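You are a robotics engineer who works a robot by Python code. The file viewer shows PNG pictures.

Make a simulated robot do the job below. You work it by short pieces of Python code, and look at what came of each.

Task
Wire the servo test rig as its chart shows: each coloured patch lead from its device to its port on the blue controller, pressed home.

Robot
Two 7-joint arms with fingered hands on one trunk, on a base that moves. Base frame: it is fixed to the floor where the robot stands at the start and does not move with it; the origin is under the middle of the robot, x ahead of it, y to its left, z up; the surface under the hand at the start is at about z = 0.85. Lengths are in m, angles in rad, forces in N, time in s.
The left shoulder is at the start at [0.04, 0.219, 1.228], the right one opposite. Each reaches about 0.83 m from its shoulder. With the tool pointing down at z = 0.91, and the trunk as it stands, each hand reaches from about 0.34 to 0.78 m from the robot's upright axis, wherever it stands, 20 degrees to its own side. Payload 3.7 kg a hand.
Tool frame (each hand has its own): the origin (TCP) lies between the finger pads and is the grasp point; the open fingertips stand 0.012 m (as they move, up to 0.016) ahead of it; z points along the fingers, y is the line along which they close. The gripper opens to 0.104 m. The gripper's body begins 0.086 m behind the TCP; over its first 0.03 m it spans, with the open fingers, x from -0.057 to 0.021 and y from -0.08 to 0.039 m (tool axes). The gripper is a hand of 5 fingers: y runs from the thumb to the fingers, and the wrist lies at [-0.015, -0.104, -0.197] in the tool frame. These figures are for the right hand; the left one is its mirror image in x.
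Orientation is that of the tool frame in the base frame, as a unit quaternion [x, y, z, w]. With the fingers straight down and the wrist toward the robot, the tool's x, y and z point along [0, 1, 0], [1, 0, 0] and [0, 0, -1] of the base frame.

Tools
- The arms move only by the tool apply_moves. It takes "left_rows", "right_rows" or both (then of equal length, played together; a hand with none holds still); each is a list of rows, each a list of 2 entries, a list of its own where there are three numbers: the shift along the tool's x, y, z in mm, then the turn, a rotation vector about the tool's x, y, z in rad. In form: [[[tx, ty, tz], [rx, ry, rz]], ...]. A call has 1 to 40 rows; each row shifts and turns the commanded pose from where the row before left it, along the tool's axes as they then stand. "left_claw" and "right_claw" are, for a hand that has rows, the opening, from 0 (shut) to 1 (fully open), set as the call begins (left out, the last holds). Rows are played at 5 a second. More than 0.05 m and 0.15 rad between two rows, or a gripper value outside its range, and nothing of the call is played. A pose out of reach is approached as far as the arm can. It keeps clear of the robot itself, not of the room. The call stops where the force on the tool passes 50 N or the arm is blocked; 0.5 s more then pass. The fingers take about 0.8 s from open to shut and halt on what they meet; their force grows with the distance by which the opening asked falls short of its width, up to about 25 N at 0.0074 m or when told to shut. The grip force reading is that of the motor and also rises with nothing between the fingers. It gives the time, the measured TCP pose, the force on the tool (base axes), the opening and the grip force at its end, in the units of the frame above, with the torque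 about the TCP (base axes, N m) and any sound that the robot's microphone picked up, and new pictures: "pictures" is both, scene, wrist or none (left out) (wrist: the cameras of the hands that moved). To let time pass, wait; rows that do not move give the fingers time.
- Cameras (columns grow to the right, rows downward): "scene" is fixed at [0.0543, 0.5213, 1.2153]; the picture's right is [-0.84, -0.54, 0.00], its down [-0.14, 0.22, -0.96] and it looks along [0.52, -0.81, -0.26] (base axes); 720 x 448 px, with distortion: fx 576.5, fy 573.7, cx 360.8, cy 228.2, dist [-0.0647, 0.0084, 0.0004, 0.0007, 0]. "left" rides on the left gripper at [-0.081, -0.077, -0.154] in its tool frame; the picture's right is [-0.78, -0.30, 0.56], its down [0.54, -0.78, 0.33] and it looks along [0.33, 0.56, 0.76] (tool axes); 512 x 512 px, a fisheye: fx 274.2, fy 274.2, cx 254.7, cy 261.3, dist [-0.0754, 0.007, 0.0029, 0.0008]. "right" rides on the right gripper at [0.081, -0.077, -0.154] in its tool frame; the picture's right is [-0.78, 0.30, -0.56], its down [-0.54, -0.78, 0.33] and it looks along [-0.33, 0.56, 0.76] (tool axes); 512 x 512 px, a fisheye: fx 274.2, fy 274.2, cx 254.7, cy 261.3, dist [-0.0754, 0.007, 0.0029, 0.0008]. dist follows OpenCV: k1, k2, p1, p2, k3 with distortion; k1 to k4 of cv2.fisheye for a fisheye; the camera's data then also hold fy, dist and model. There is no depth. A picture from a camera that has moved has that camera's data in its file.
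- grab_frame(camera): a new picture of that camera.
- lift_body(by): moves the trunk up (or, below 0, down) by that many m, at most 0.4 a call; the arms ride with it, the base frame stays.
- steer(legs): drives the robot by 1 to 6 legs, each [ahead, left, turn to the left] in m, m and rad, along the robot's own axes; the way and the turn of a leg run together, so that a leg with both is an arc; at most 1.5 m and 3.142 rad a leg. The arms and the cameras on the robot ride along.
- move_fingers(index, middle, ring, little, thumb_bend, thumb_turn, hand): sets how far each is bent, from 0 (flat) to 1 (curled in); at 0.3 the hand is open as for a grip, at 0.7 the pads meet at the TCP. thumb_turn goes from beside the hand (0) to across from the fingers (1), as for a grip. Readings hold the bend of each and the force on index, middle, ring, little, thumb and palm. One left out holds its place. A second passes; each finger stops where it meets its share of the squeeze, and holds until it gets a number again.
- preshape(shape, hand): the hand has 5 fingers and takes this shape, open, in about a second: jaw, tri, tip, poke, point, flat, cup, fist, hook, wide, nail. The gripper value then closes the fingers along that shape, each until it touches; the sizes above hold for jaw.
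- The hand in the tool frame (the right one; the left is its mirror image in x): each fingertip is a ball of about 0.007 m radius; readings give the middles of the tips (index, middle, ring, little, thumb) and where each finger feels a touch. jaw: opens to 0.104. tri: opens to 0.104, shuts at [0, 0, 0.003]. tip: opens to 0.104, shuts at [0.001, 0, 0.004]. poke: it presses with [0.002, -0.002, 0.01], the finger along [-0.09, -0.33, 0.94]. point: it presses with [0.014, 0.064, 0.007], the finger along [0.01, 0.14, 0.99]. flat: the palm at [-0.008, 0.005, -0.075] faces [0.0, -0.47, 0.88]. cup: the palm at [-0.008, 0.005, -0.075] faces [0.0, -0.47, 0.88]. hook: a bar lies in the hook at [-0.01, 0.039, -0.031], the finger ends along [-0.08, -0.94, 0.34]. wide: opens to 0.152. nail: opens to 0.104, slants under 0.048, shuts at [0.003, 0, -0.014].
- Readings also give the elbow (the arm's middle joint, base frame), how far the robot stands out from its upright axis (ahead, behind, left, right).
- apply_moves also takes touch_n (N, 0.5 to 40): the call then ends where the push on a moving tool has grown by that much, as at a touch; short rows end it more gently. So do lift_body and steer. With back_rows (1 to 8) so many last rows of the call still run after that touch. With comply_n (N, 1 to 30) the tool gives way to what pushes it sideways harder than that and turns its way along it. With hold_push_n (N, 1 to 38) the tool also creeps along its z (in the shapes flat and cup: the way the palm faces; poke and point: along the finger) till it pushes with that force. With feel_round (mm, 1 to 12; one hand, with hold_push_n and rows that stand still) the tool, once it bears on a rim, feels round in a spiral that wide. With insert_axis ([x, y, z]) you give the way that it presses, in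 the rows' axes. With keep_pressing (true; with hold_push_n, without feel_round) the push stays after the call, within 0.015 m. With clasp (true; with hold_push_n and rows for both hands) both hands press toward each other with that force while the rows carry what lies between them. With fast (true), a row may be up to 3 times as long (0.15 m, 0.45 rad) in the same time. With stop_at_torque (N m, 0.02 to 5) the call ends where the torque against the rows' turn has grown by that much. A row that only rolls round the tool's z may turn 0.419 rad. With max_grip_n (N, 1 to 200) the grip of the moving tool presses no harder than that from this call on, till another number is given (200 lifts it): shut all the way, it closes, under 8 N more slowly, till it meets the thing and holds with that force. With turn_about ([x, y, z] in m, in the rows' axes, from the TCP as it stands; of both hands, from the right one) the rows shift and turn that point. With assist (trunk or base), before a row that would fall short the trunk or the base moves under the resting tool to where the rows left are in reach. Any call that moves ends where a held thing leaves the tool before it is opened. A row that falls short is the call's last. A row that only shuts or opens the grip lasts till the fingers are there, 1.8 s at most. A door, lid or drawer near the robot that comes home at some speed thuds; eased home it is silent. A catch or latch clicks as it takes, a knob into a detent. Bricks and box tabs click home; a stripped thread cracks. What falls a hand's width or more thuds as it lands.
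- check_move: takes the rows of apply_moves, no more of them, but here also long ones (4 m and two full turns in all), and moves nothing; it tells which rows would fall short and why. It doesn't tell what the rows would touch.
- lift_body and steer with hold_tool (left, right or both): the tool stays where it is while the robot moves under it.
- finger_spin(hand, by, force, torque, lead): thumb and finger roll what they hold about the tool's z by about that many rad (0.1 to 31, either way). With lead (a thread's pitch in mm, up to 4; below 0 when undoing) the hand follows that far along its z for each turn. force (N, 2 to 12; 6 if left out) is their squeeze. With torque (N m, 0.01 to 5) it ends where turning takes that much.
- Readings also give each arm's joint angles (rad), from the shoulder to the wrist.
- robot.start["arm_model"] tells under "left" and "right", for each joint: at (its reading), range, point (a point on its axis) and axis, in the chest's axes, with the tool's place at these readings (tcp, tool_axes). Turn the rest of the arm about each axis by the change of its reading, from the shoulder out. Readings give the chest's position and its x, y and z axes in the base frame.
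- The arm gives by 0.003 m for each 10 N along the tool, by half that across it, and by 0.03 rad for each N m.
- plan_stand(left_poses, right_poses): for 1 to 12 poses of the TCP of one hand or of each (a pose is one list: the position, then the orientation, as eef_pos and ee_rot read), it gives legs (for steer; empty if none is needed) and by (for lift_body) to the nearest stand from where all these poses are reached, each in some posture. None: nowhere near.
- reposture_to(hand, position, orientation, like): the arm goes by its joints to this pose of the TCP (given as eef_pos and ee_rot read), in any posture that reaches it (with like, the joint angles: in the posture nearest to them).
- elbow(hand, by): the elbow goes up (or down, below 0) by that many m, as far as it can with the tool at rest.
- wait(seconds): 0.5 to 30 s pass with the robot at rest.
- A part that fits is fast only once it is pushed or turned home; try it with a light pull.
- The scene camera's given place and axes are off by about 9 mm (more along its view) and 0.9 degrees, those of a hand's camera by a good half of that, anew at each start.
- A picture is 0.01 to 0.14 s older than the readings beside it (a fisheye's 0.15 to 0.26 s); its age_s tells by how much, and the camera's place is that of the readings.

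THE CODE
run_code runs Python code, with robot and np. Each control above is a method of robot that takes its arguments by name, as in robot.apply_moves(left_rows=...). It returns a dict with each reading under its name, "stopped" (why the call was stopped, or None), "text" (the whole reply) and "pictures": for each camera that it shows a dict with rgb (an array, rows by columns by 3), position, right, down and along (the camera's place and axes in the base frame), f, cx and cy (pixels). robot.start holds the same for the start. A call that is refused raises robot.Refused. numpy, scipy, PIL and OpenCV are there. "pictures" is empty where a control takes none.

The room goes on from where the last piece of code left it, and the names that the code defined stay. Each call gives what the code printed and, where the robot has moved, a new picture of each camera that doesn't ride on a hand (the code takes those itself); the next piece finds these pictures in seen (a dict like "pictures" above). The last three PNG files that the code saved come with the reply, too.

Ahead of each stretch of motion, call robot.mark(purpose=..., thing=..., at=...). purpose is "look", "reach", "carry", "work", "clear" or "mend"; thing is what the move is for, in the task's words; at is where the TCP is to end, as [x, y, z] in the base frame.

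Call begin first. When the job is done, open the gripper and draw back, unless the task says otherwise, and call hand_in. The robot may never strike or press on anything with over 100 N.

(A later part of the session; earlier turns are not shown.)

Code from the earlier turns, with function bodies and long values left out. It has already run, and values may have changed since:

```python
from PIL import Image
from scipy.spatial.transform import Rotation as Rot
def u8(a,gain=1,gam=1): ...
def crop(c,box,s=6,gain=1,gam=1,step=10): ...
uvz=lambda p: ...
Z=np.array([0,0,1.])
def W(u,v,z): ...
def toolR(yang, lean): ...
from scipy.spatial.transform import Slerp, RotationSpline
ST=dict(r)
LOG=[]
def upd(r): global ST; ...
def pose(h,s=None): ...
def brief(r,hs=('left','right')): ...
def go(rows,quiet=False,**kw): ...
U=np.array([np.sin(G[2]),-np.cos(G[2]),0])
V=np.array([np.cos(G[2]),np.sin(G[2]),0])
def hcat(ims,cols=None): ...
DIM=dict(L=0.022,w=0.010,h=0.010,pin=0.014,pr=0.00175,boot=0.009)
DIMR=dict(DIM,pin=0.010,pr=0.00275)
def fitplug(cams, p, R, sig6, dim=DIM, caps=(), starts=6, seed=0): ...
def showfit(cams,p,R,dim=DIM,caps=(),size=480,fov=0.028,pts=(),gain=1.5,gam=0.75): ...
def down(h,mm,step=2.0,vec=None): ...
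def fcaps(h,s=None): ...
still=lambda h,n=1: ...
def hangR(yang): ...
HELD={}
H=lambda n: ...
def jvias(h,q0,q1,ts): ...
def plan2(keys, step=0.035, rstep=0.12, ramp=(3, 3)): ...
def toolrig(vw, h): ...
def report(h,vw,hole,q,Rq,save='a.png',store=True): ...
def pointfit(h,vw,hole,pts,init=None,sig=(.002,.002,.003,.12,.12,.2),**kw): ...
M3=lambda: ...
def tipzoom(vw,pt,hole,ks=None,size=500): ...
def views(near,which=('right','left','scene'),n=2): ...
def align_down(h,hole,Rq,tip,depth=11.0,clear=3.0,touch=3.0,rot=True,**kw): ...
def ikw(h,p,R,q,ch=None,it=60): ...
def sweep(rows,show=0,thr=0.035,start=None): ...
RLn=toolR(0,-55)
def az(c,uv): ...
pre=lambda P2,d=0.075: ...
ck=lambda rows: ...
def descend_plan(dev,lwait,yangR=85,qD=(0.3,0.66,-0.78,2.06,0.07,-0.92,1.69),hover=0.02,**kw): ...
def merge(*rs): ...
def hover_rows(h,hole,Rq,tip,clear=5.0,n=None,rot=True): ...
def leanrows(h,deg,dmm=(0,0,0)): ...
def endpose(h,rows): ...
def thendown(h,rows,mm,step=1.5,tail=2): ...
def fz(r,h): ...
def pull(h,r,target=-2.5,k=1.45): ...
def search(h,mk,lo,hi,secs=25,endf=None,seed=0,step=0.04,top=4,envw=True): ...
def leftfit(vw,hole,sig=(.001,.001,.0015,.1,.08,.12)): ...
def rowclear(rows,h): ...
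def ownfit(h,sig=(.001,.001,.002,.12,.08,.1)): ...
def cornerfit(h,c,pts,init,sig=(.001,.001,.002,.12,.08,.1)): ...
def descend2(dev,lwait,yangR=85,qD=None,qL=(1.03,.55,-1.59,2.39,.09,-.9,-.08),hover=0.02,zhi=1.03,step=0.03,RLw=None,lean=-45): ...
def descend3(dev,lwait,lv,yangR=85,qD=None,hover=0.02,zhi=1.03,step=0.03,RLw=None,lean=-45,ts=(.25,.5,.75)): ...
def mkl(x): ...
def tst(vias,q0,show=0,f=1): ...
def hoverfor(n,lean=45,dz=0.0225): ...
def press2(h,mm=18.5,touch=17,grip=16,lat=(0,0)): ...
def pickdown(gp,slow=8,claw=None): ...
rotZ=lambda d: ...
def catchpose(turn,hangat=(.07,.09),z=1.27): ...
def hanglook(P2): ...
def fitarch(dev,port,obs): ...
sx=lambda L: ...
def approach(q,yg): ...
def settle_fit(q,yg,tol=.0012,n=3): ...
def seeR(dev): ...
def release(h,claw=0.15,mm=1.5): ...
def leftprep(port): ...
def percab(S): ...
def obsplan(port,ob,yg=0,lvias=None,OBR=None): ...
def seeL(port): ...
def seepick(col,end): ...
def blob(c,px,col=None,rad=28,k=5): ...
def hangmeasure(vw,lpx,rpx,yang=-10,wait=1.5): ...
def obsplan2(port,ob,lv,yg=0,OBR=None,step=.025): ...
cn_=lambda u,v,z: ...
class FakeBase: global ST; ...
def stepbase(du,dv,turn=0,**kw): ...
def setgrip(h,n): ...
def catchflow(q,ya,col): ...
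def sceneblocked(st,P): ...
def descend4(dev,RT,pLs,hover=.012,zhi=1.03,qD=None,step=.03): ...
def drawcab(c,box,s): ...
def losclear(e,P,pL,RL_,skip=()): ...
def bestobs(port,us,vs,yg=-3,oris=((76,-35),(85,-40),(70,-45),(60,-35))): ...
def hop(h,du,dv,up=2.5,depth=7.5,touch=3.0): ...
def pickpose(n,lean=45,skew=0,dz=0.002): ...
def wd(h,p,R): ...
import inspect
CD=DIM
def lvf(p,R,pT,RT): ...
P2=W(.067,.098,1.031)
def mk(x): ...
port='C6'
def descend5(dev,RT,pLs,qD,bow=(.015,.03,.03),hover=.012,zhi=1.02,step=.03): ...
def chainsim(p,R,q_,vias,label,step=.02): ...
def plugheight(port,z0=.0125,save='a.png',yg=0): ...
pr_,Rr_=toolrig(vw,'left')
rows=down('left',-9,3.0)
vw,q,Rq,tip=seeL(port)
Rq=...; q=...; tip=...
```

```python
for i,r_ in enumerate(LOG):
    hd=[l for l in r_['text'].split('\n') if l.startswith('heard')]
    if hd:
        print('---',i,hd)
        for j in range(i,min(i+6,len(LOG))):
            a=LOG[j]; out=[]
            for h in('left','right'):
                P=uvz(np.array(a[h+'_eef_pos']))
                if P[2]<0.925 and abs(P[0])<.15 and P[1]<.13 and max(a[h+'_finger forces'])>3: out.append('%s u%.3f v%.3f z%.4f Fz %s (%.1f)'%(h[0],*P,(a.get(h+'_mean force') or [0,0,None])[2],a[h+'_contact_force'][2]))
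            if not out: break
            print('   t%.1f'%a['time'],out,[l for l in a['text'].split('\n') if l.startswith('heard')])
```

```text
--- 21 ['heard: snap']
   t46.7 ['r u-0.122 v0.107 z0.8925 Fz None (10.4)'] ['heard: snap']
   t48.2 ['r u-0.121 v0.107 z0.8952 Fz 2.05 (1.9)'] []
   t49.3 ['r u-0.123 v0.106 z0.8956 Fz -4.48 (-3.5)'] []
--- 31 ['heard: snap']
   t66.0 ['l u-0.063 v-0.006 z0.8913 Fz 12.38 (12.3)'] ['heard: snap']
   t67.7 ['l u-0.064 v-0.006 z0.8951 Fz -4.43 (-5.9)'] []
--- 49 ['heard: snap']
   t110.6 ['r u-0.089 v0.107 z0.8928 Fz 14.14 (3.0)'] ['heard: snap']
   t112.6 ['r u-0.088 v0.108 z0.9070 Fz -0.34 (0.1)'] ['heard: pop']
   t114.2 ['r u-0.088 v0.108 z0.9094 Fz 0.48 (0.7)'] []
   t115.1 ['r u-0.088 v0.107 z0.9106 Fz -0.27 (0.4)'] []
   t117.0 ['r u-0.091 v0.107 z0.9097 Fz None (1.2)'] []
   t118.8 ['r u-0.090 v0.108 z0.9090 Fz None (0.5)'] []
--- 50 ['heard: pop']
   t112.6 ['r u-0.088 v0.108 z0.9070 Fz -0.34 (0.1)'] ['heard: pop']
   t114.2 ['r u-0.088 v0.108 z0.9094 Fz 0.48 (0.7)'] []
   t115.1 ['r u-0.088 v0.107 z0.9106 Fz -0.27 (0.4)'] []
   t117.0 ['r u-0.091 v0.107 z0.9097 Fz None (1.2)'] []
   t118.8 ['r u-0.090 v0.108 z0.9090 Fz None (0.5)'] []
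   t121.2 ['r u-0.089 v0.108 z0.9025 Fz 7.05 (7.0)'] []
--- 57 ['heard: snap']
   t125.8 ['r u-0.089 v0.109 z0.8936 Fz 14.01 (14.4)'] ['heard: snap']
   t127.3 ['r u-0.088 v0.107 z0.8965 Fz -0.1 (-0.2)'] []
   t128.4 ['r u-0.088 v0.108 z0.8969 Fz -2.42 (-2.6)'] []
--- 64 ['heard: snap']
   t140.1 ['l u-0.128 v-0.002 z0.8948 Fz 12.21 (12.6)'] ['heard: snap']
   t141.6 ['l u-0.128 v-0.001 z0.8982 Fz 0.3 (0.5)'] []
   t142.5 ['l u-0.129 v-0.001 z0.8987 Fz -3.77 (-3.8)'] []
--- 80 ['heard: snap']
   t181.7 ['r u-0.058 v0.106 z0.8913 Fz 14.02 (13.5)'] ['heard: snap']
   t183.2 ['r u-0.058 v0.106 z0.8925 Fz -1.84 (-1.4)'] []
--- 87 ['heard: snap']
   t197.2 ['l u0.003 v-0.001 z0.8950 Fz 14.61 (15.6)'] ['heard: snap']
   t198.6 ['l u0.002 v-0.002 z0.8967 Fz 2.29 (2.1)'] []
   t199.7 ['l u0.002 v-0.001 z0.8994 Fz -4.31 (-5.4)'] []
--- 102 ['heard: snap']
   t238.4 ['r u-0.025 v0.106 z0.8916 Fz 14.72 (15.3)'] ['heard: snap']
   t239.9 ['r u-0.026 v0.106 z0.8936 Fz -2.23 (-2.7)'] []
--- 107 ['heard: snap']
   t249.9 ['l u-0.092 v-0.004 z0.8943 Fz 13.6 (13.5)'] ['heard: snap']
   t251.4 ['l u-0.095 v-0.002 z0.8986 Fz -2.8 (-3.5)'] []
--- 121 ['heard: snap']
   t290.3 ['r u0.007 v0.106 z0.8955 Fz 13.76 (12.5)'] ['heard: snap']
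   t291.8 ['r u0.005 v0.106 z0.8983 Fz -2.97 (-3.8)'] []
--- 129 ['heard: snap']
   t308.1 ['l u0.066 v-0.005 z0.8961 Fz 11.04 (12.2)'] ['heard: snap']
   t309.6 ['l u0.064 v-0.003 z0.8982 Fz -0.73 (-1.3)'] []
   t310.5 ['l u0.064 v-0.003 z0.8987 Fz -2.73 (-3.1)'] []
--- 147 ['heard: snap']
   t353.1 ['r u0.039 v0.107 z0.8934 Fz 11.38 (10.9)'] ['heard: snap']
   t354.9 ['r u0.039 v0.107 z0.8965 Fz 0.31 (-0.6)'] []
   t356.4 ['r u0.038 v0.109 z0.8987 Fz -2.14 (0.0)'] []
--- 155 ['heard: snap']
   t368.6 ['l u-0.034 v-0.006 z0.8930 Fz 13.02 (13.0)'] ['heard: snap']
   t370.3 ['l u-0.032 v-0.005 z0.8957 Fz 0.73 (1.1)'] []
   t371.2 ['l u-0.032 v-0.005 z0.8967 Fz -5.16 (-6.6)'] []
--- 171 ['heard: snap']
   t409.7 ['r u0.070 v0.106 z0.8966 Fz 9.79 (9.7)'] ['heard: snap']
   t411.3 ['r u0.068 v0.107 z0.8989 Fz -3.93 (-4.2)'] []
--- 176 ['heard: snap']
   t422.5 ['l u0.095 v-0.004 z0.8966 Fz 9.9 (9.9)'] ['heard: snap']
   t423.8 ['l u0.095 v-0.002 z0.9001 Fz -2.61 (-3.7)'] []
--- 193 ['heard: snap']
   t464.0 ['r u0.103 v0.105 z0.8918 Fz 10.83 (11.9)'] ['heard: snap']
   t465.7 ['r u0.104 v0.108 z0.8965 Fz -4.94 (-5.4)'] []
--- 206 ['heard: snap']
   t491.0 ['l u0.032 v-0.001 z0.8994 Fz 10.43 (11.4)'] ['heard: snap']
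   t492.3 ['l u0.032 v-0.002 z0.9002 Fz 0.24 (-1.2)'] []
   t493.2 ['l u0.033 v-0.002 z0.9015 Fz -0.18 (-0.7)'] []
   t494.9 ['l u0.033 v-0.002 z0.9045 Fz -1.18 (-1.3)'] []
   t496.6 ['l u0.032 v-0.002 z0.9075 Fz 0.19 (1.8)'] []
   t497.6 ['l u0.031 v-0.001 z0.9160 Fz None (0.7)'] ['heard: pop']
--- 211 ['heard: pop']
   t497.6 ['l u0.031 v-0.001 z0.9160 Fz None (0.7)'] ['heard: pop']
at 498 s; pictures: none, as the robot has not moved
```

```python
for rng_,h in((range(146,152),'right'),(range(79,84),'right'),(range(101,105),'right'),(range(175,179),'left'),(range(56,61),'right')):
    for j in rng_:
        a=LOG[j]; print(j,'t%.1f'%a['time'],uvz(np.array(a[h+'_eef_pos'])),'meanF',a.get(h+'_mean force'),'F',a[h+'_contact_force'],'tips',a[h+'_fingertips'][0],a[h+'_fingertips'][4],'open',a[h+'_opening'])
    print()
```

```text
146 t350.0 [0.0391 0.1075 0.906 ] meanF None F [-0.1, 0.4, 2.5] tips [0.0027, 0.0096, 0.0044] [0.002, -0.0095, 0.0021] open 0.008
147 t353.1 [0.0387 0.1069 0.8934] meanF [-1.23, 0.75, 11.38] F [-0.2, 0.3, 10.9] tips [0.002, 0.0101, 0.0036] [0.002, -0.0095, 0.0021] open 0.0064
148 t354.9 [0.0394 0.1074 0.8965] meanF [0.48, 0.44, 0.31] F [0.4, 1.3, -0.6] tips [0.0012, 0.0106, 0.0037] [-0.0006, -0.0108, 0.0025] open 0.0064
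149 t356.4 [0.038  0.1086 0.8987] meanF [-0.77, 0.46, -2.14] F [-0.3, 1.9, 0.0] tips [0.002, 0.0087, 0.0039] [-0.0006, -0.0108, 0.0025] open 0.0066
150 t357.5 [0.0381 0.1075 0.8968] meanF None F [-0.6, 0.5, 0.9] tips [0.0006, 0.0144, 0.0037] [-0.0011, -0.0151, 0.0015] open 0.0154
151 t360.3 [0.1607 0.1595 0.9527] meanF None F [-0.4, -0.1, 0.2] tips [0.0009, 0.015, 0.0043] [0.0, -0.0152, 0.0034] open 0.0146

79 t178.2 [-0.0569  0.1053  0.9021] meanF None F [0.5, -0.3, 2.0] tips [0.0011, 0.0114, 0.004] [0.0008, -0.0097, 0.0035] open 0.0082
80 t181.7 [-0.0575  0.1063  0.8913] meanF [-0.3, -0.36, 14.02] F [1.0, -0.4, 13.5] tips [0.001, 0.0106, 0.0027] [0.0021, -0.009, 0.0023] open 0.0092
81 t183.2 [-0.0577  0.1065  0.8925] meanF [4.24, 2.16, -1.84] F [4.1, 2.6, -1.4] tips [0.001, 0.0106, 0.0027] [-0.0003, -0.0089, 0.0023] open 0.0084
82 t184.1 [-0.0564  0.106   0.8925] meanF None F [-0.5, -0.3, 1.1] tips [0.0018, 0.0126, 0.0036] [0.0, -0.0133, 0.0017] open 0.0138
83 t188.0 [0.1912 0.1131 0.9595] meanF None F [0.6, 0.6, -0.3] tips [0.0015, 0.0153, 0.0039] [0.0004, -0.016, 0.0023] open 0.0137

101 t235.1 [-0.0237  0.1057  0.9022] meanF None F [0.5, 1.1, 1.1] tips [0.0006, 0.0113, 0.0038] [0.0005, -0.0106, 0.0029] open 0.0077
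102 t238.4 [-0.0249  0.1062  0.8916] meanF [-0.33, 0.61, 14.72] F [-0.4, 0.7, 15.3] tips [0.0011, 0.0097, 0.0026] [0.0019, -0.0102, 0.0023] open 0.0088
103 t239.9 [-0.0257  0.1065  0.8936] meanF [0.96, 3.4, -2.23] F [2.4, 4.0, -2.7] tips [0.0011, 0.0097, 0.0026] [-0.0008, -0.0099, 0.0021] open 0.0085
104 t240.9 [-0.0242  0.1068  0.8943] meanF None F [-0.3, -0.3, -0.6] tips [0.0019, 0.0132, 0.0039] [-0.0002, -0.013, 0.0028] open 0.0141

175 t419.1 [ 0.0953 -0.0033  0.9111] meanF None F [0.4, 0.1, 0.1] tips [-0.001, 0.0125, 0.0043] [0.0004, -0.0106, 0.0033] open 0.0062
176 t422.5 [ 0.0955 -0.0038  0.8966] meanF [-1.7, 2.44, 9.9] F [-1.6, 3.9, 9.9] tips [-0.001, 0.0112, 0.0045] [0.001, -0.009, 0.0029] open 0.0057
177 t423.8 [ 0.0948 -0.0021  0.9001] meanF [-0.77, 0.66, -2.61] F [-0.8, 0.5, -3.7] tips [-0.001, 0.0112, 0.0045] [-0.0025, -0.0096, 0.0025] open 0.0054
178 t424.9 [ 0.0965 -0.003   0.8973] meanF None F [0.1, -1.9, -0.2] tips [-0.0015, 0.0128, 0.004] [-0.0014, -0.0129, 0.0025] open 0.0127

56 t123.3 [-0.089   0.1072  0.9001] meanF None F [-2.1, 0.5, 3.7] tips [0.0011, 0.0081, 0.0027] [0.0012, -0.0084, 0.0037] open 0.005
57 t125.8 [-0.089   0.1085  0.8936] meanF [-2.14, 1.07, 14.01] F [-2.4, 0.5, 14.4] tips [0.0011, 0.0081, 0.0027] [0.0022, -0.0091, 0.0034] open 0.005
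58 t127.3 [-0.0877  0.1073  0.8965] meanF [-0.25, 2.62, -0.1] F [-0.2, 3.0, -0.2] tips [0.0005, 0.0083, 0.0037] [-0.0009, -0.0088, 0.0034] open 0.004
59 t128.4 [-0.0881  0.1075  0.8969] meanF [-1.37, 2.23, -2.42] F [-0.6, 2.7, -2.6] tips [0.0005, 0.0083, 0.0037] [-0.0009, -0.0088, 0.0034] open 0.004
60 t129.5 [-0.089   0.1078  0.8958] meanF None F [-0.1, 0.7, 1.1] tips [0.0004, 0.0122, 0.0044] [-0.0012, -0.0152, 0.0027] open 0.0145

at 498 s; pictures: none, as the robot has not moved
```

```python
report('left',vw,port,q,Rq,save=None,store=True)
r=align_down('left',port,Rq,tip*1+U*.0002+V*.0002,depth=8,rot=False)
vw=views(H(port)); q,Rq,tip=leftfit(vw,port); report('left',vw,port,q,Rq); tipzoom(vw,tip,port).save('b.png')
```

```text
left axis [ 0.017 -0.005 -1.   ] | tip-hole mm [-1.6 -1.6  0.9] | in tool [-5.  -1.7  5.3] [-0.78 -0.18  0.6 ] y [-0.18  0.98  0.05]
t 499.6 stopped: None
  > left_touch: [[0.0004, 0.0055, 0.0036], -, -, -, [0.0012, -0.0062, 0.0025]]
  > left joints allow a turn about the tool's z of: [1.92, -1.222]
  left uvz [0.0323 0.0004 0.9093] F [0.5 0.2 2.9] T [-0.05 -0.01 -0.02] open 0.0035 grip 16.2 ff [16.1, 0.1, 0.1, 0.0, 15.9, 0.0] 
     q [0.691, 0.141, -1.58, 2.011, -0.152, -0.897, -0.072] elbow [-0.382 -0.187  0.972] tips [-0.0021, 0.0088, 0.0052] [0.003, -0.0117, 0.003]
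tip now (by arm) mm [ 0.8  0.9 -4.2]
  cam [-0.1 -0.4  0.7 -0.   0.8  1.9] C7(0.89 0.4,1.2 r0.4) C8(0.93 0.1,1.2 r0.2) D4(0.83 -0.3,0.7 r0.0) D5(0.91 -0.3,0.4 r0.4) D6(0.97 -0.2,0.8 r0.0) D7(0.97 -0.2,0.9 r0.1) D8(0.93 -0.2,0.9 r0.2)
  cam [ 1.1 -0.7 -0.   0.6  1.9  0.8] C3(0.95 -2.2,1.1 r0.1) C4(0.94 -2.3,1.2 r0.1) C5(0.76 -2.3,1.9 r0.6) C6(0.93 -2.4,1.4 r0.2) C7(0.91 -2.3,1.1 r0.2) C8(0.95 -1.8,1.3 r0.3) C9(0.91 -2.0,0.7 r0.3)
left plug: change [-0.3 -0.2 -0.1] [ 0.3  0.6 -0.5] score -180 | axis [ 0.011  0.007 -1.   ] | tip-hole mm [ 0.5  1.1 -4. ] | in tool [-5.1 -1.9  4.9] [-0.78 -0.18  0.6 ]
left axis [ 0.011  0.007 -1.   ] | tip-hole mm [ 0.5  1.1 -4. ] | in tool [-5.1 -1.9  4.9] [-0.78 -0.18  0.6 ] y [-0.18  0.98  0.06]
at 500 s; pictures: scene, a.png, b.png
```

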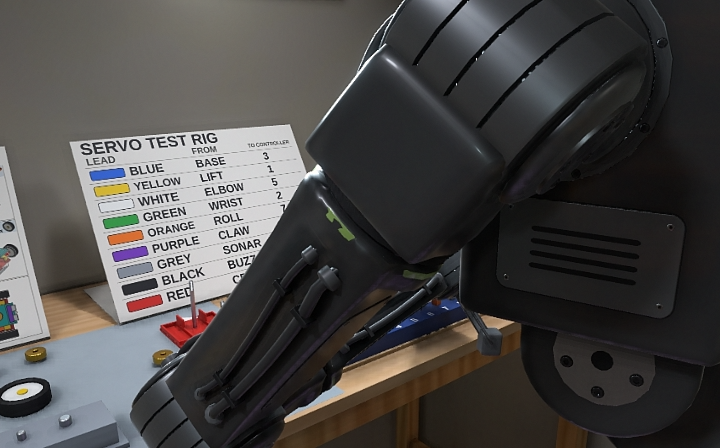

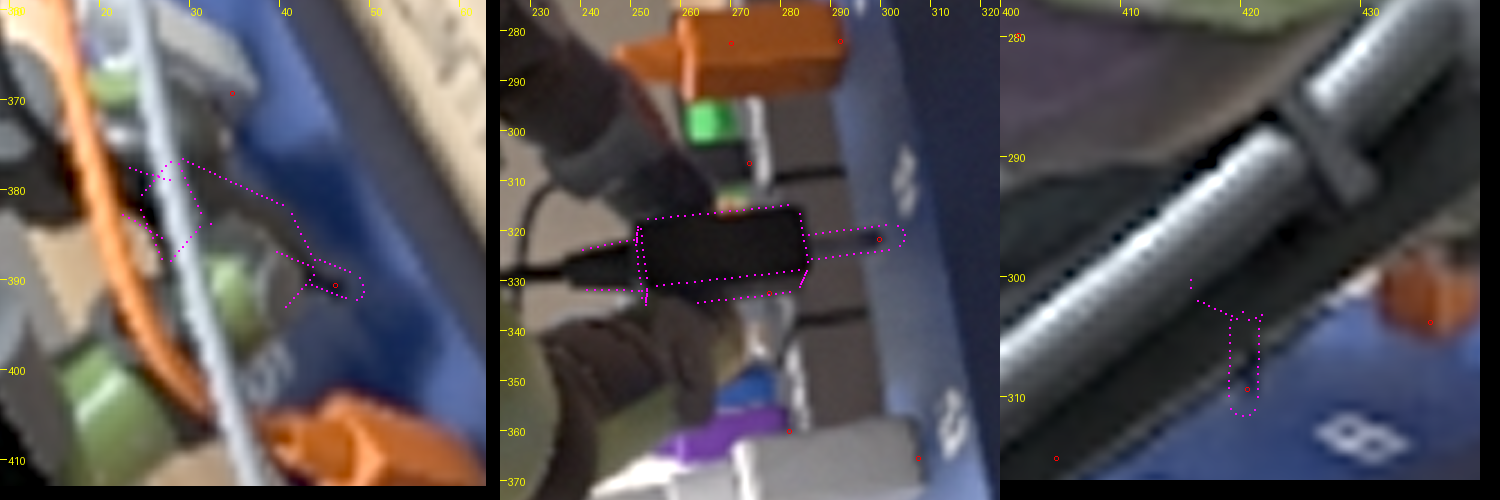

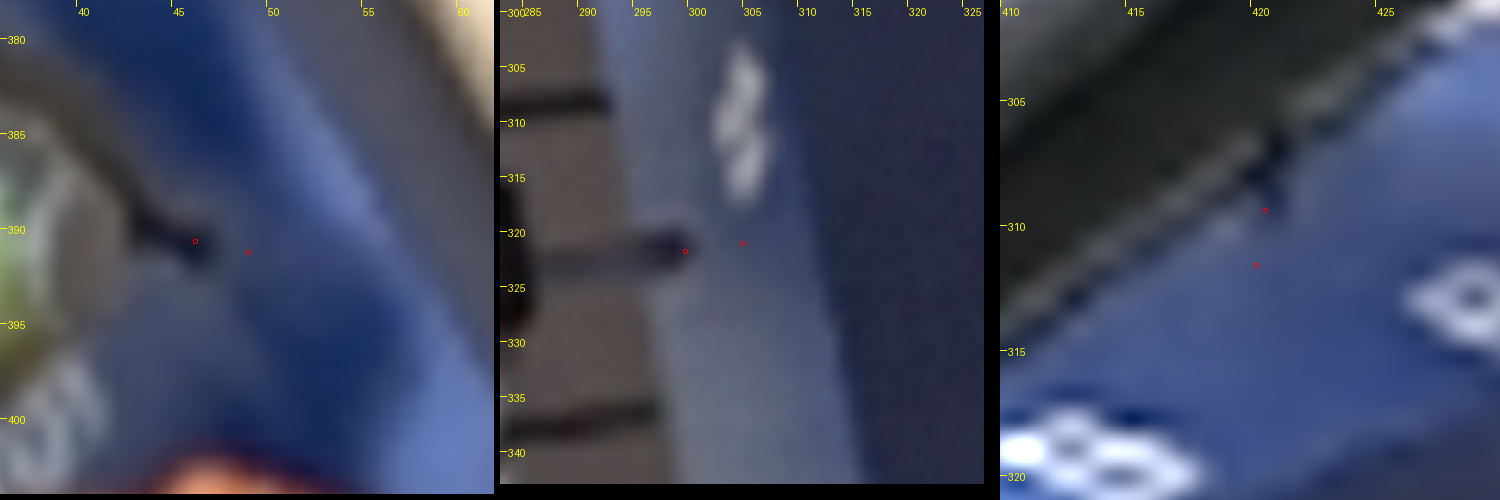

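```python
r=press2('left',19,16,17,(-0.3,-0.3))
vw,q,Rq=plugheight(port,.011)
```

```text
t 503.0 stopped: None
  > left_mean force: [-0.86, 1.52, 14.71]
  > left_touch: [[-0.0003, 0.0058, 0.0046], -, -, -, [0.0013, -0.0051, 0.0024]]
  > right_mean force: [0.47, 0.04, -0.08]
  > left joints allow a turn about the tool's z of: [1.92, -1.047]
  > heard: snap
  left uvz [ 0.0328 -0.0003  0.8969] F [-0.8 -1.1 15.1] T [ 0.05 -0.03  0.01] open 0.0023 grip 16.9 ff [17.1, 0.0, 0.0, 0.0, 18.5, 0.1] 
     q [0.661, 0.152, -1.585, 1.979, -0.195, -0.848, -0.063] elbow [-0.382 -0.198  0.964] tips [-0.0016, 0.0096, 0.0046] [0.0029, -0.0088, 0.0019]
went [  0.5  -0.9 -13.7]
  cam [-0.4 -0.3  0.5 -0.1  0.6  2.1] C7(0.96 0.4,1.1 r0.1) C8(0.93 0.4,1.1 r0.1) D4(0.83 -0.2,0.8 r0.1) D5(0.91 -0.1,0.3 r0.4) D6(0.97 0.1,0.8 r0.0) D7(0.96 0.1,0.8 r0.0) D8(0.93 0.2,0.8 r0.1)
  cam [ 2.1 -1.1 -0.9  3.3  1.7  0.4] C3(0.94 -4.2,1.8 r0.3) C4(0.92 -4.3,1.6 r0.3) C5(0.73 -4.3,2.3 r0.3) C7(0.90 -3.6,2.1 r0.5) C8(0.91 -3.2,3.3 r0.8) C9(0.88 -3.2,2.8 r0.4)
plug centre rel hole [ 0.5 -0.5 11.9] axis [-0.02   0.005 -1.   ] score -140 TCP [ 0.0323 -0.0015  0.8962] [0.0315 0.0001 0.8986]
at 503 s; pictures: scene, a.png
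```

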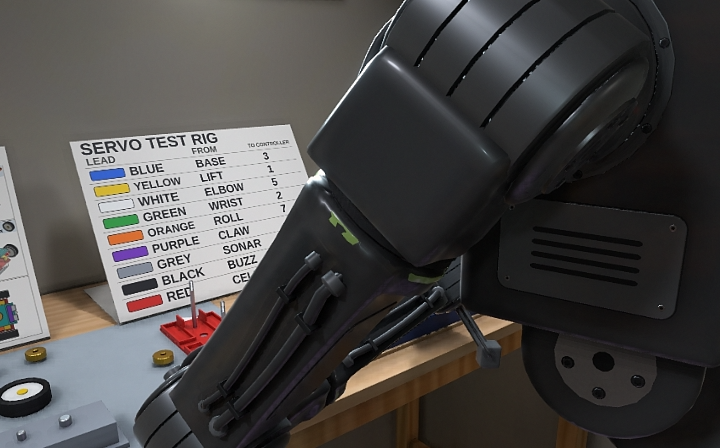

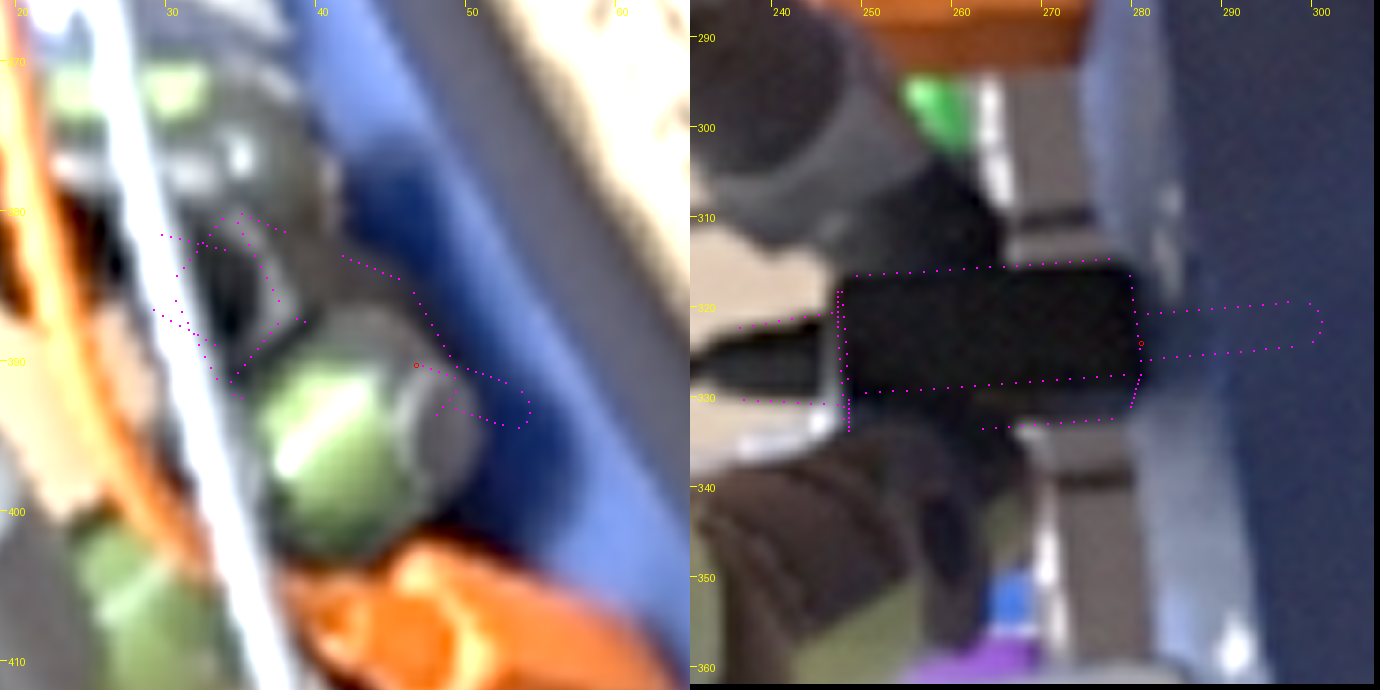

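```python
r=pull('left',r,target=-3.5,k=1.55)
vw,q,Rq=plugheight(port,.011)
```

```text
from 14.7 N up 11.0: force [-1.13, 0.04, 0.42] rose 2.4 []
  from 0.4 N up 2.5: force [-1.65, -0.26, -1.66] rose 1.7 []
  from -1.7 N up 1.2: force [-1.81, 0.45, -4.97] rose 3.0 []
  cam [-1.  -0.7  2.   0.6  0.7  2.6] C7(0.95 0.3,2.4 r0.2) C8(0.93 0.3,2.6 r0.2) D4(0.83 -0.6,1.3 r0.3) D5(0.94 -0.3,1.3 r0.3) D6(0.97 -0.2,1.7 r0.1) D7(0.96 0.2,2.1 r0.1) D8(0.93 0.3,2.2 r0.1)
  cam [ 1.6 -0.7 -0.1  0.7  1.6  0.3] C3(0.95 -3.2,1.2 r0.1) C4(0.94 -3.2,1.2 r0.1) C7(0.91 -2.7,1.2 r0.1) C8(0.93 -2.6,1.2 r0.1) C9(0.90 -2.6,0.8 r0.3)
plug centre rel hole [-0.6 -0.  11.6] axis [ 0.03  -0.025 -0.999] score -127 TCP [0.0313 0.0005 0.9003] [0.0308 0.001  0.9022]
at 506 s; pictures: scene, a.png
```

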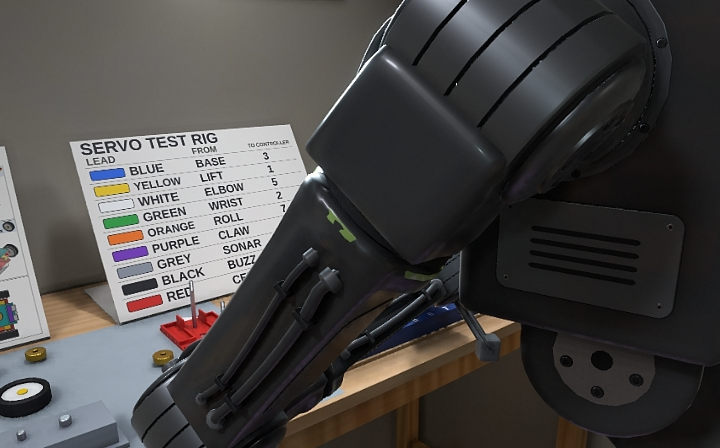

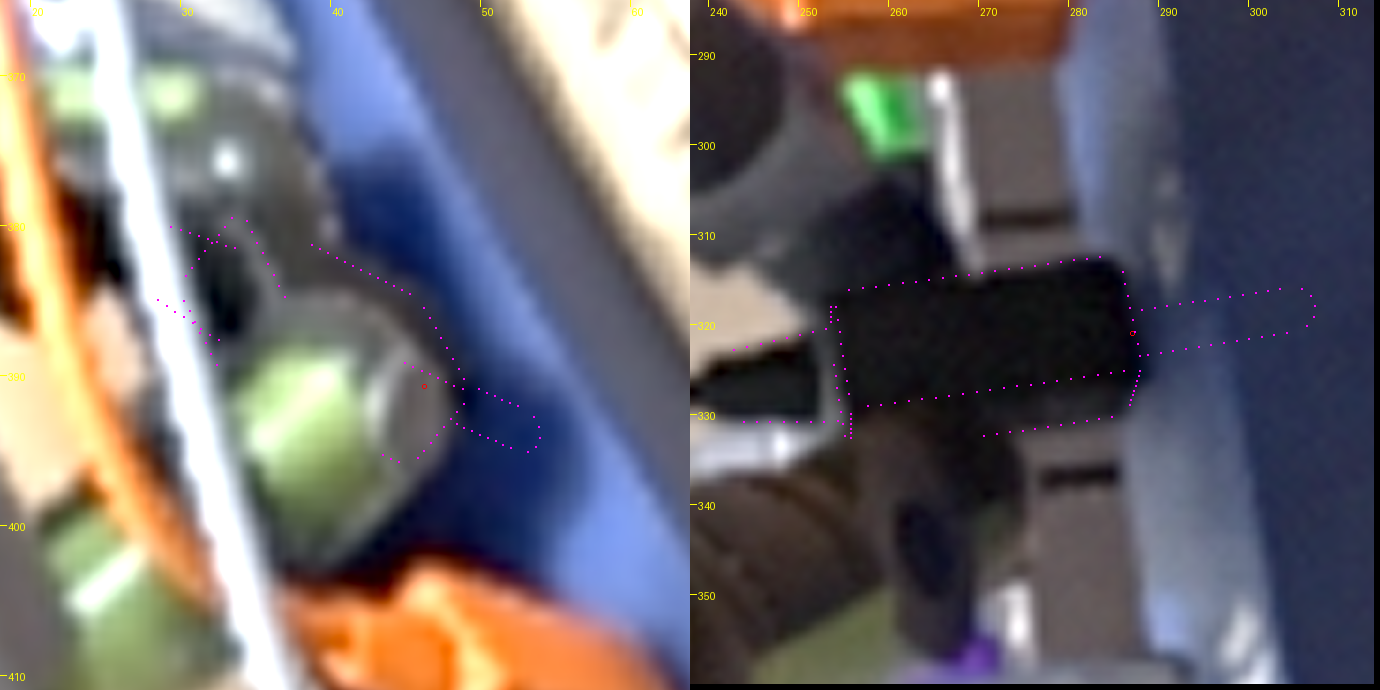

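```python
robot.mark(purpose='clear',thing='black plug at port 6',at=[float(x) for x in pre(P2)])
r=release('left',0.10,2.5); brief(r,['left'])
vw=views(H('D6'),n=3)
for k in vw: vw[k]['caps']=[]
ims=[]
for d_ in('D5','D6','D7','D8'):
    res=[]
    for y0 in(-30,0,30):
        q,Rq,e,s=fitplug([vw['right']],H(d_)+Z*.0115,hangR(y0),(.0002,.0002,.003,.01,.01,.4),DIM,starts=3); res.append((s,q,Rq))
    s,q,Rq=min(res,key=lambda a:a[0]); print(d_,np.round(M3()@(q-H(d_))*1000,1),'yang %.0f'%np.degrees(np.arctan2(Rq[:,1]@V,Rq[:,1]@U)),'score %.0f'%s)
    ims+=showfit([vw['right']],q,Rq,DIM,size=480,fov=0.022,gain=1.8,pts=np.array([H(d_)]))
hcat(ims).save('a.png')
crop(vw['right'],(60,280,160,390),12,gain=1.6,step=10).save('b.png')
hcat([Image.fromarray(u8(np.clip(vw[k]['rgb']*1.4,0,255))).resize((900,900),Image.BICUBIC) for k in('right','left')]).save('c.png')
```

```text
t 507.9 stopped: None
  > left_touch: [-, -, -, -, [0.0027, -0.0242, -0.0071]]
  > left joints allow a turn about the tool's z of: [1.92, -1.222]
  left uvz [0.0335 0.0002 0.8995] F [ 0.9 -0.3  2.4] T [-0.04  0.08 -0.01] open 0.0089 grip 0.0 ff [0.0, 0.0, 0.0, 0.1, 3.0, 0.0] 
     q [0.688, 0.143, -1.592, 1.99, -0.171, -0.878, -0.056] elbow [-0.381 -0.188  0.967] tips [-0.0009, 0.012, 0.0045] [0.0002, -0.0138, 0.0037]
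  cam [-1.1 -0.8  2.   0.4  0.7  2.1] C7(0.87 0.7,2.4 r0.6) C8(0.93 0.4,2.6 r0.4) D3(0.77 -0.6,1.2 r0.2) D4(0.83 -0.4,1.4 r0.1) D5(0.94 -0.3,1.3 r0.2) D6(0.97 -0.1,1.7 r0.0) D7(0.96 0.1,1.9 r0.0) D8(0.93 0.4,2.2 r0.1) D9(0.89 0.8,2.3 r0.1)
  cam [ 0.4  0.1  0.3 -0.1  0.5  0.1] C4(0.94 -0.7,0.1 r0.1) C6(0.75 -0.9,-0.2 r0.2) C7(0.91 -0.6,-0.2 r0.0) C8(0.92 -0.7,-0.3 r0.1)
D5 [-0.  -0.1 18.6] yang 8 score -107
D6 [-0.  -0.1 14.4] yang 15 score -81
D7 [-0.   0.2 10.9] yang -24 score -82
D8 [-0.   0.  11.3] yang -17 score -112
at 508 s; pictures: scene, a.png, b.png, c.png
```

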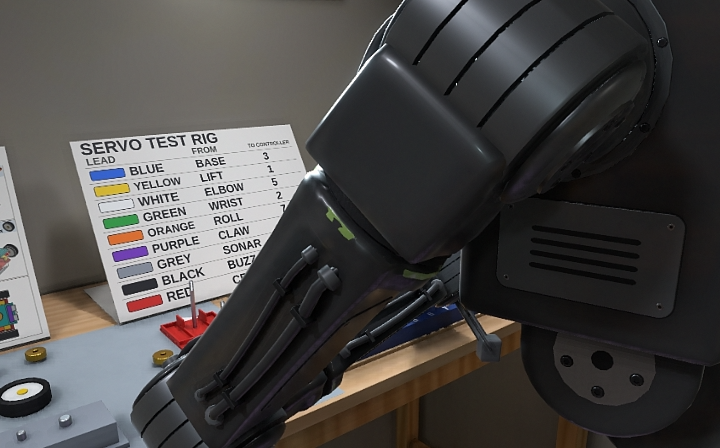

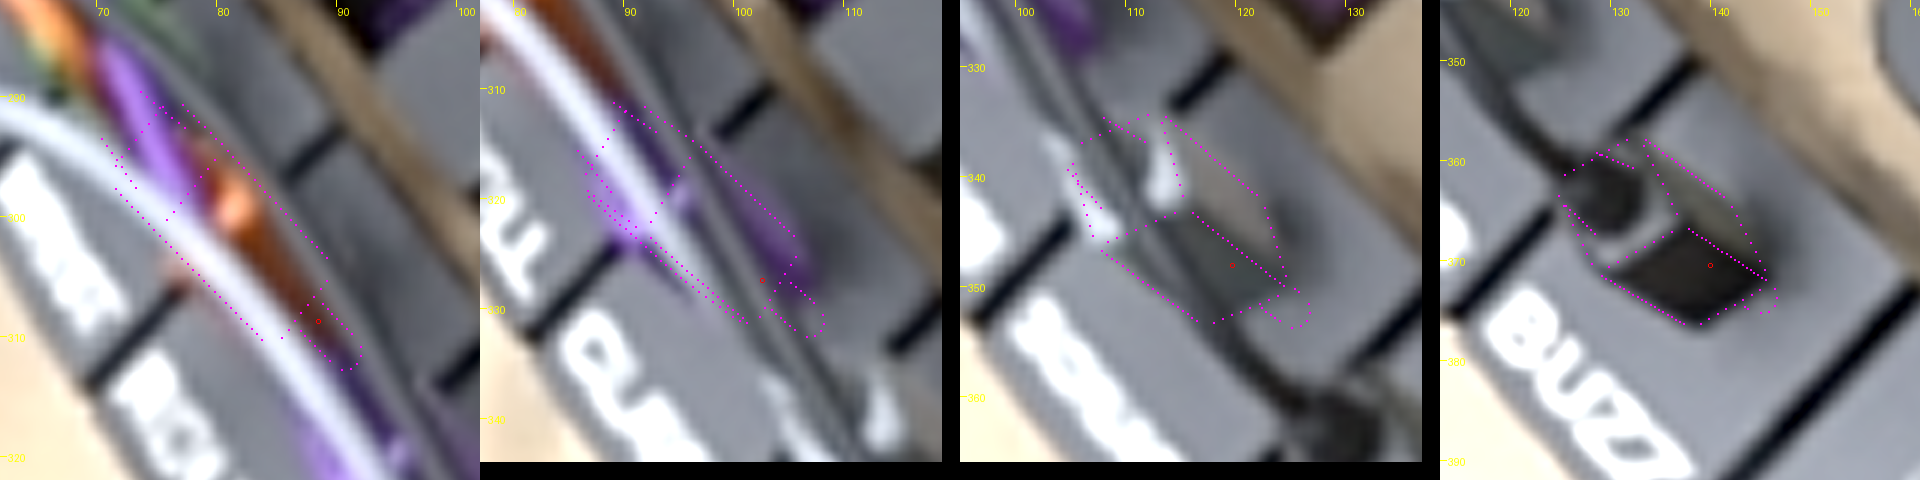

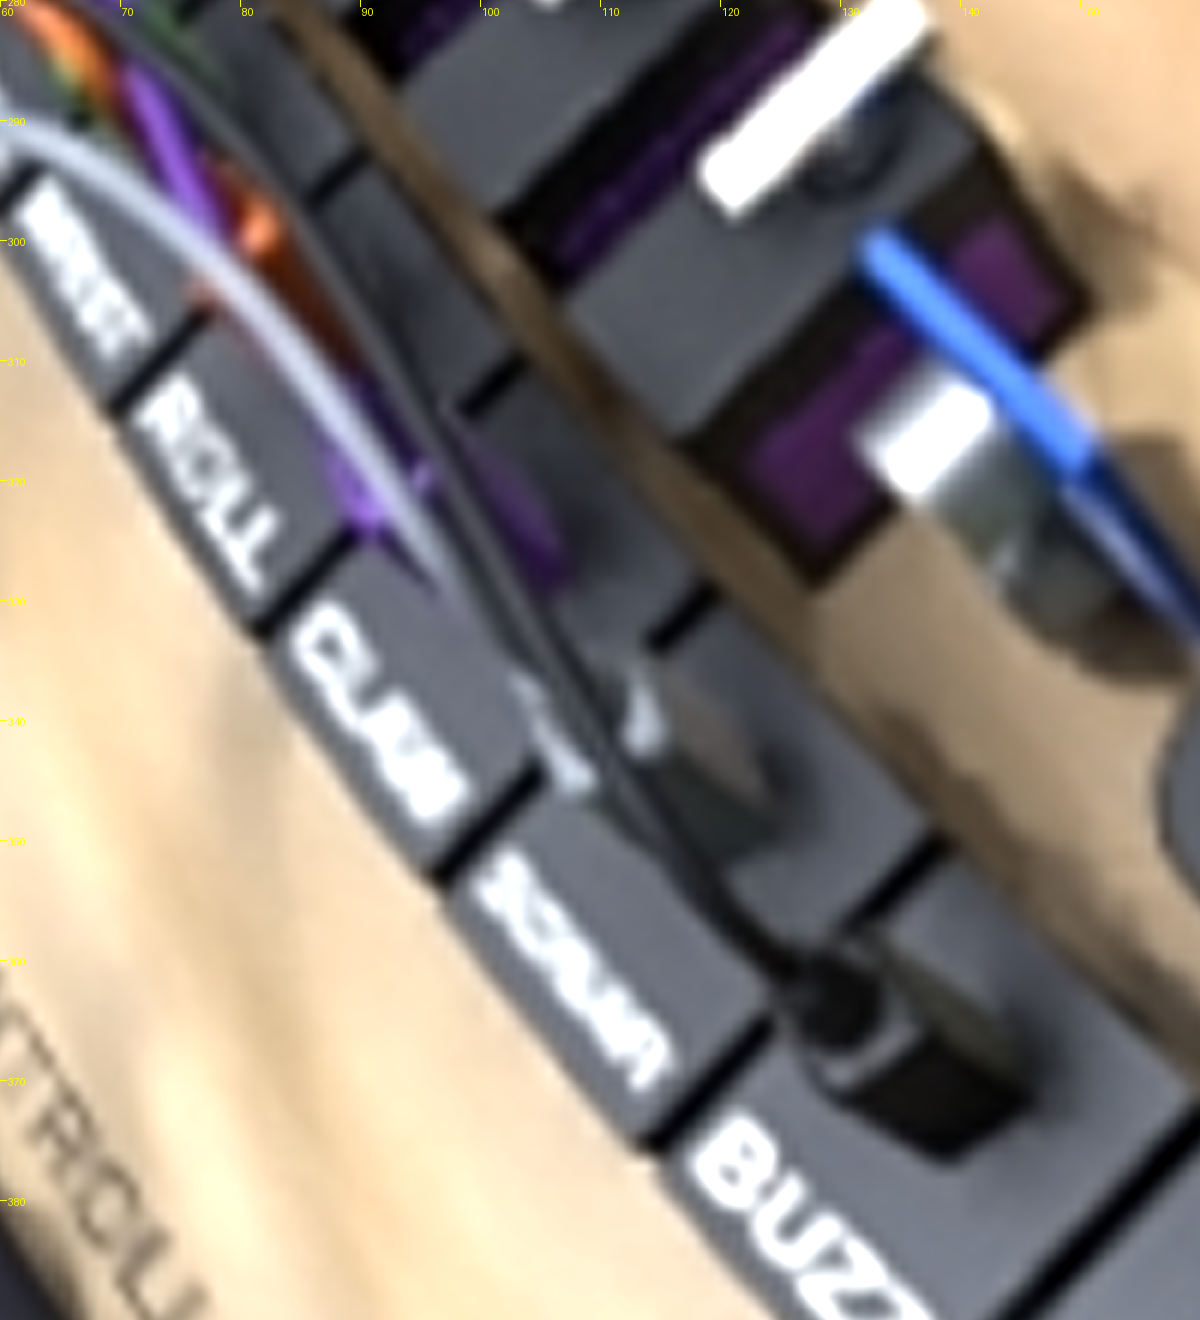

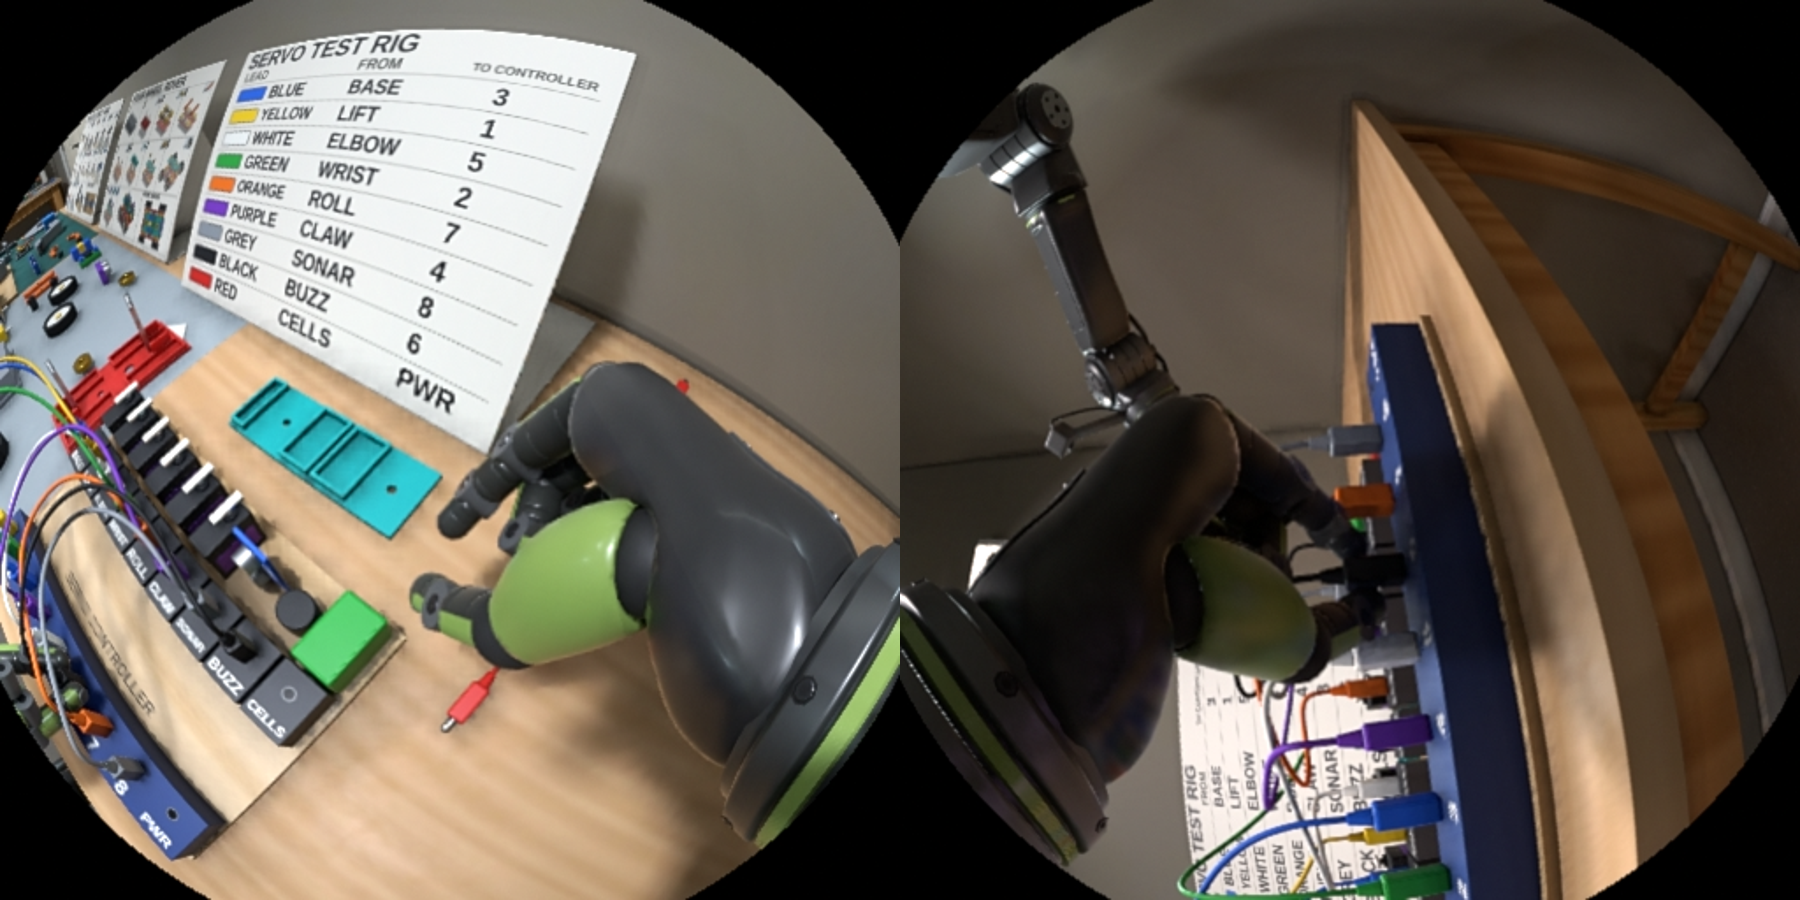

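```python
CD=DIMR
p_,R_=pose('left'); P2=W(.07,.095,1.028); pL=pre(P2); sl=Slerp([0,1],Rot.from_matrix([R_,toolR(-12,-55)]))
vl=[(p_-V*.007+Z*.004+U*.0012,R_),(p_-V*.026+Z*.017+U*.002,sl(.15).as_matrix()),(W(.036,-.042,.965),sl(.7).as_matrix()),(W(.04,-.02,1.025),toolR(-12,-55)),(pL,RLn)]
prd,Rrd=pickpose('redB',50,-17,.0225); q0=np.array(ST['right_joint angles'])
pH=prd+Z*.035-V*.012; qH,ok=ikw('right',pH,Rrd,(1.0,.8,-1.0,.8,1.95,-.5,-2.0)); print(ok,np.round(qH,2))
vj=jvias('right',q0,qH,(.2,.45,.72)); print([uvz(a) for a,b in vj])
vr=vj+[(pH,Rrd),(prd,Rrd)]
rows=plan2(dict(right=vr,left=vl),step=.03); st=sweep(rows,show=3,thr=.05); print(ck(rows)); print(rowclear(rows,'left'))
```

```text
True [ 1.03  0.89 -1.1   0.87  1.85 -0.43 -1.75]
[array([0.1727, 0.2502, 0.9371]), array([0.1871, 0.3172, 0.9214]), array([0.1985, 0.3836, 0.9132])]
   0 True sep 0.243 [ 0.81  1.46 -1.09  1.6   2.21 -0.66 -0.19] [ 0.68  0.14 -1.59  1.98 -0.17 -0.87 -0.05]
   3 True sep 0.283 [ 0.82  1.37 -1.06  1.5   2.14 -0.63 -0.41] [ 0.68  0.14 -1.6   2.   -0.18 -0.89 -0.06]
   6 True sep 0.346 [ 0.84  1.25 -1.03  1.35  2.05 -0.59 -0.71] [ 0.68  0.14 -1.61  2.05 -0.17 -0.94 -0.07]
   9 True sep 0.414 [ 0.88  1.13 -1.    1.19  1.95 -0.56 -1.04] [ 0.75  0.12 -1.63  2.13 -0.08 -1.04 -0.14]
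   12 True sep 0.466 [ 0.92  1.02 -0.99  1.06  1.84 -0.52 -1.33] [ 0.9   0.1  -1.6   2.21  0.13 -1.09 -0.23]
   15 True sep 0.498 [ 0.96  0.91 -0.99  0.93  1.75 -0.47 -1.63] [ 1.06  0.08 -1.52  2.22  0.36 -1.08 -0.3 ]
   18 True sep 0.490 [ 0.97  0.76 -0.89  0.68  1.85 -0.49 -1.96] [ 1.08 -0.06 -1.46  2.1   0.29 -1.28 -0.2 ]
   19 True sep 0.486 [ 0.96  0.74 -0.87  0.64  1.86 -0.5  -2.01] [ 1.08 -0.07 -1.45  2.07  0.28 -1.29 -0.19]
  rows 20 near: [(0.008, 'l:lead', 'orange', 'index', 0), (0.01, 'l:ctrl', 'thumb', 0), (0.014, 'l:trunk', 10), (0.021, 'r:table', 'index', 19), (0.029, 'r:chart1', 'index', 17), (0.029, 'r:chart2', 'index', 16), (0.029, 'r:chart3', 'index', 16), (0.029, 'r:chart4', 'index', 17), (0.035, 'r:chart5', 'index', 18), (0.036, 'r:wheel', 'thumb', 11), (0.038, 'r:chart0', 'index', 19), (0.04, 'l:table', 'thumb', 0), (0.047, 'r:wall', 'arm', 0)]
  end right [ 0.96  0.74 -0.87  0.64  1.86 -0.5  -2.01] elbow [0.26 0.   1.09] min margin 0.60
  end left [ 1.08 -0.07 -1.45  2.07  0.28 -1.29 -0.19] elbow [-0.34 -0.1   1.07] min margin 0.29
  sep [0.24 0.28 0.35 0.41 0.47 0.5  0.49]
every row is in reach
[(0.008, 'or', 'ind'), (0.009, 'or', 'ind'), (0.009, 'or', 'ind'), (0.01, 'or', 'ind'), (0.012, 'or', 'ind'), (0.014, 'or', 'ind'), (0.017, 'or', 'ind'), (0.021, 'or', 'ind'), (0.025, 'or', 'ind'), (0.03, 'or', 'ind'), (0.035, 'or', 'ind'), (0.039, 'or', 'ind'), (0.043, 'or', 'thu'), (0.046, 'or', 'thu'), (0.051, 'or', 'thu'), (0.059, 'or', 'thu'), (0.067, 'or', 'thu'), (0.069, 'or', 'thu'), (0.072, 'or', 'thu'), (0.074, 'or', 'thu')]
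at 508 s; pictures: scene
```

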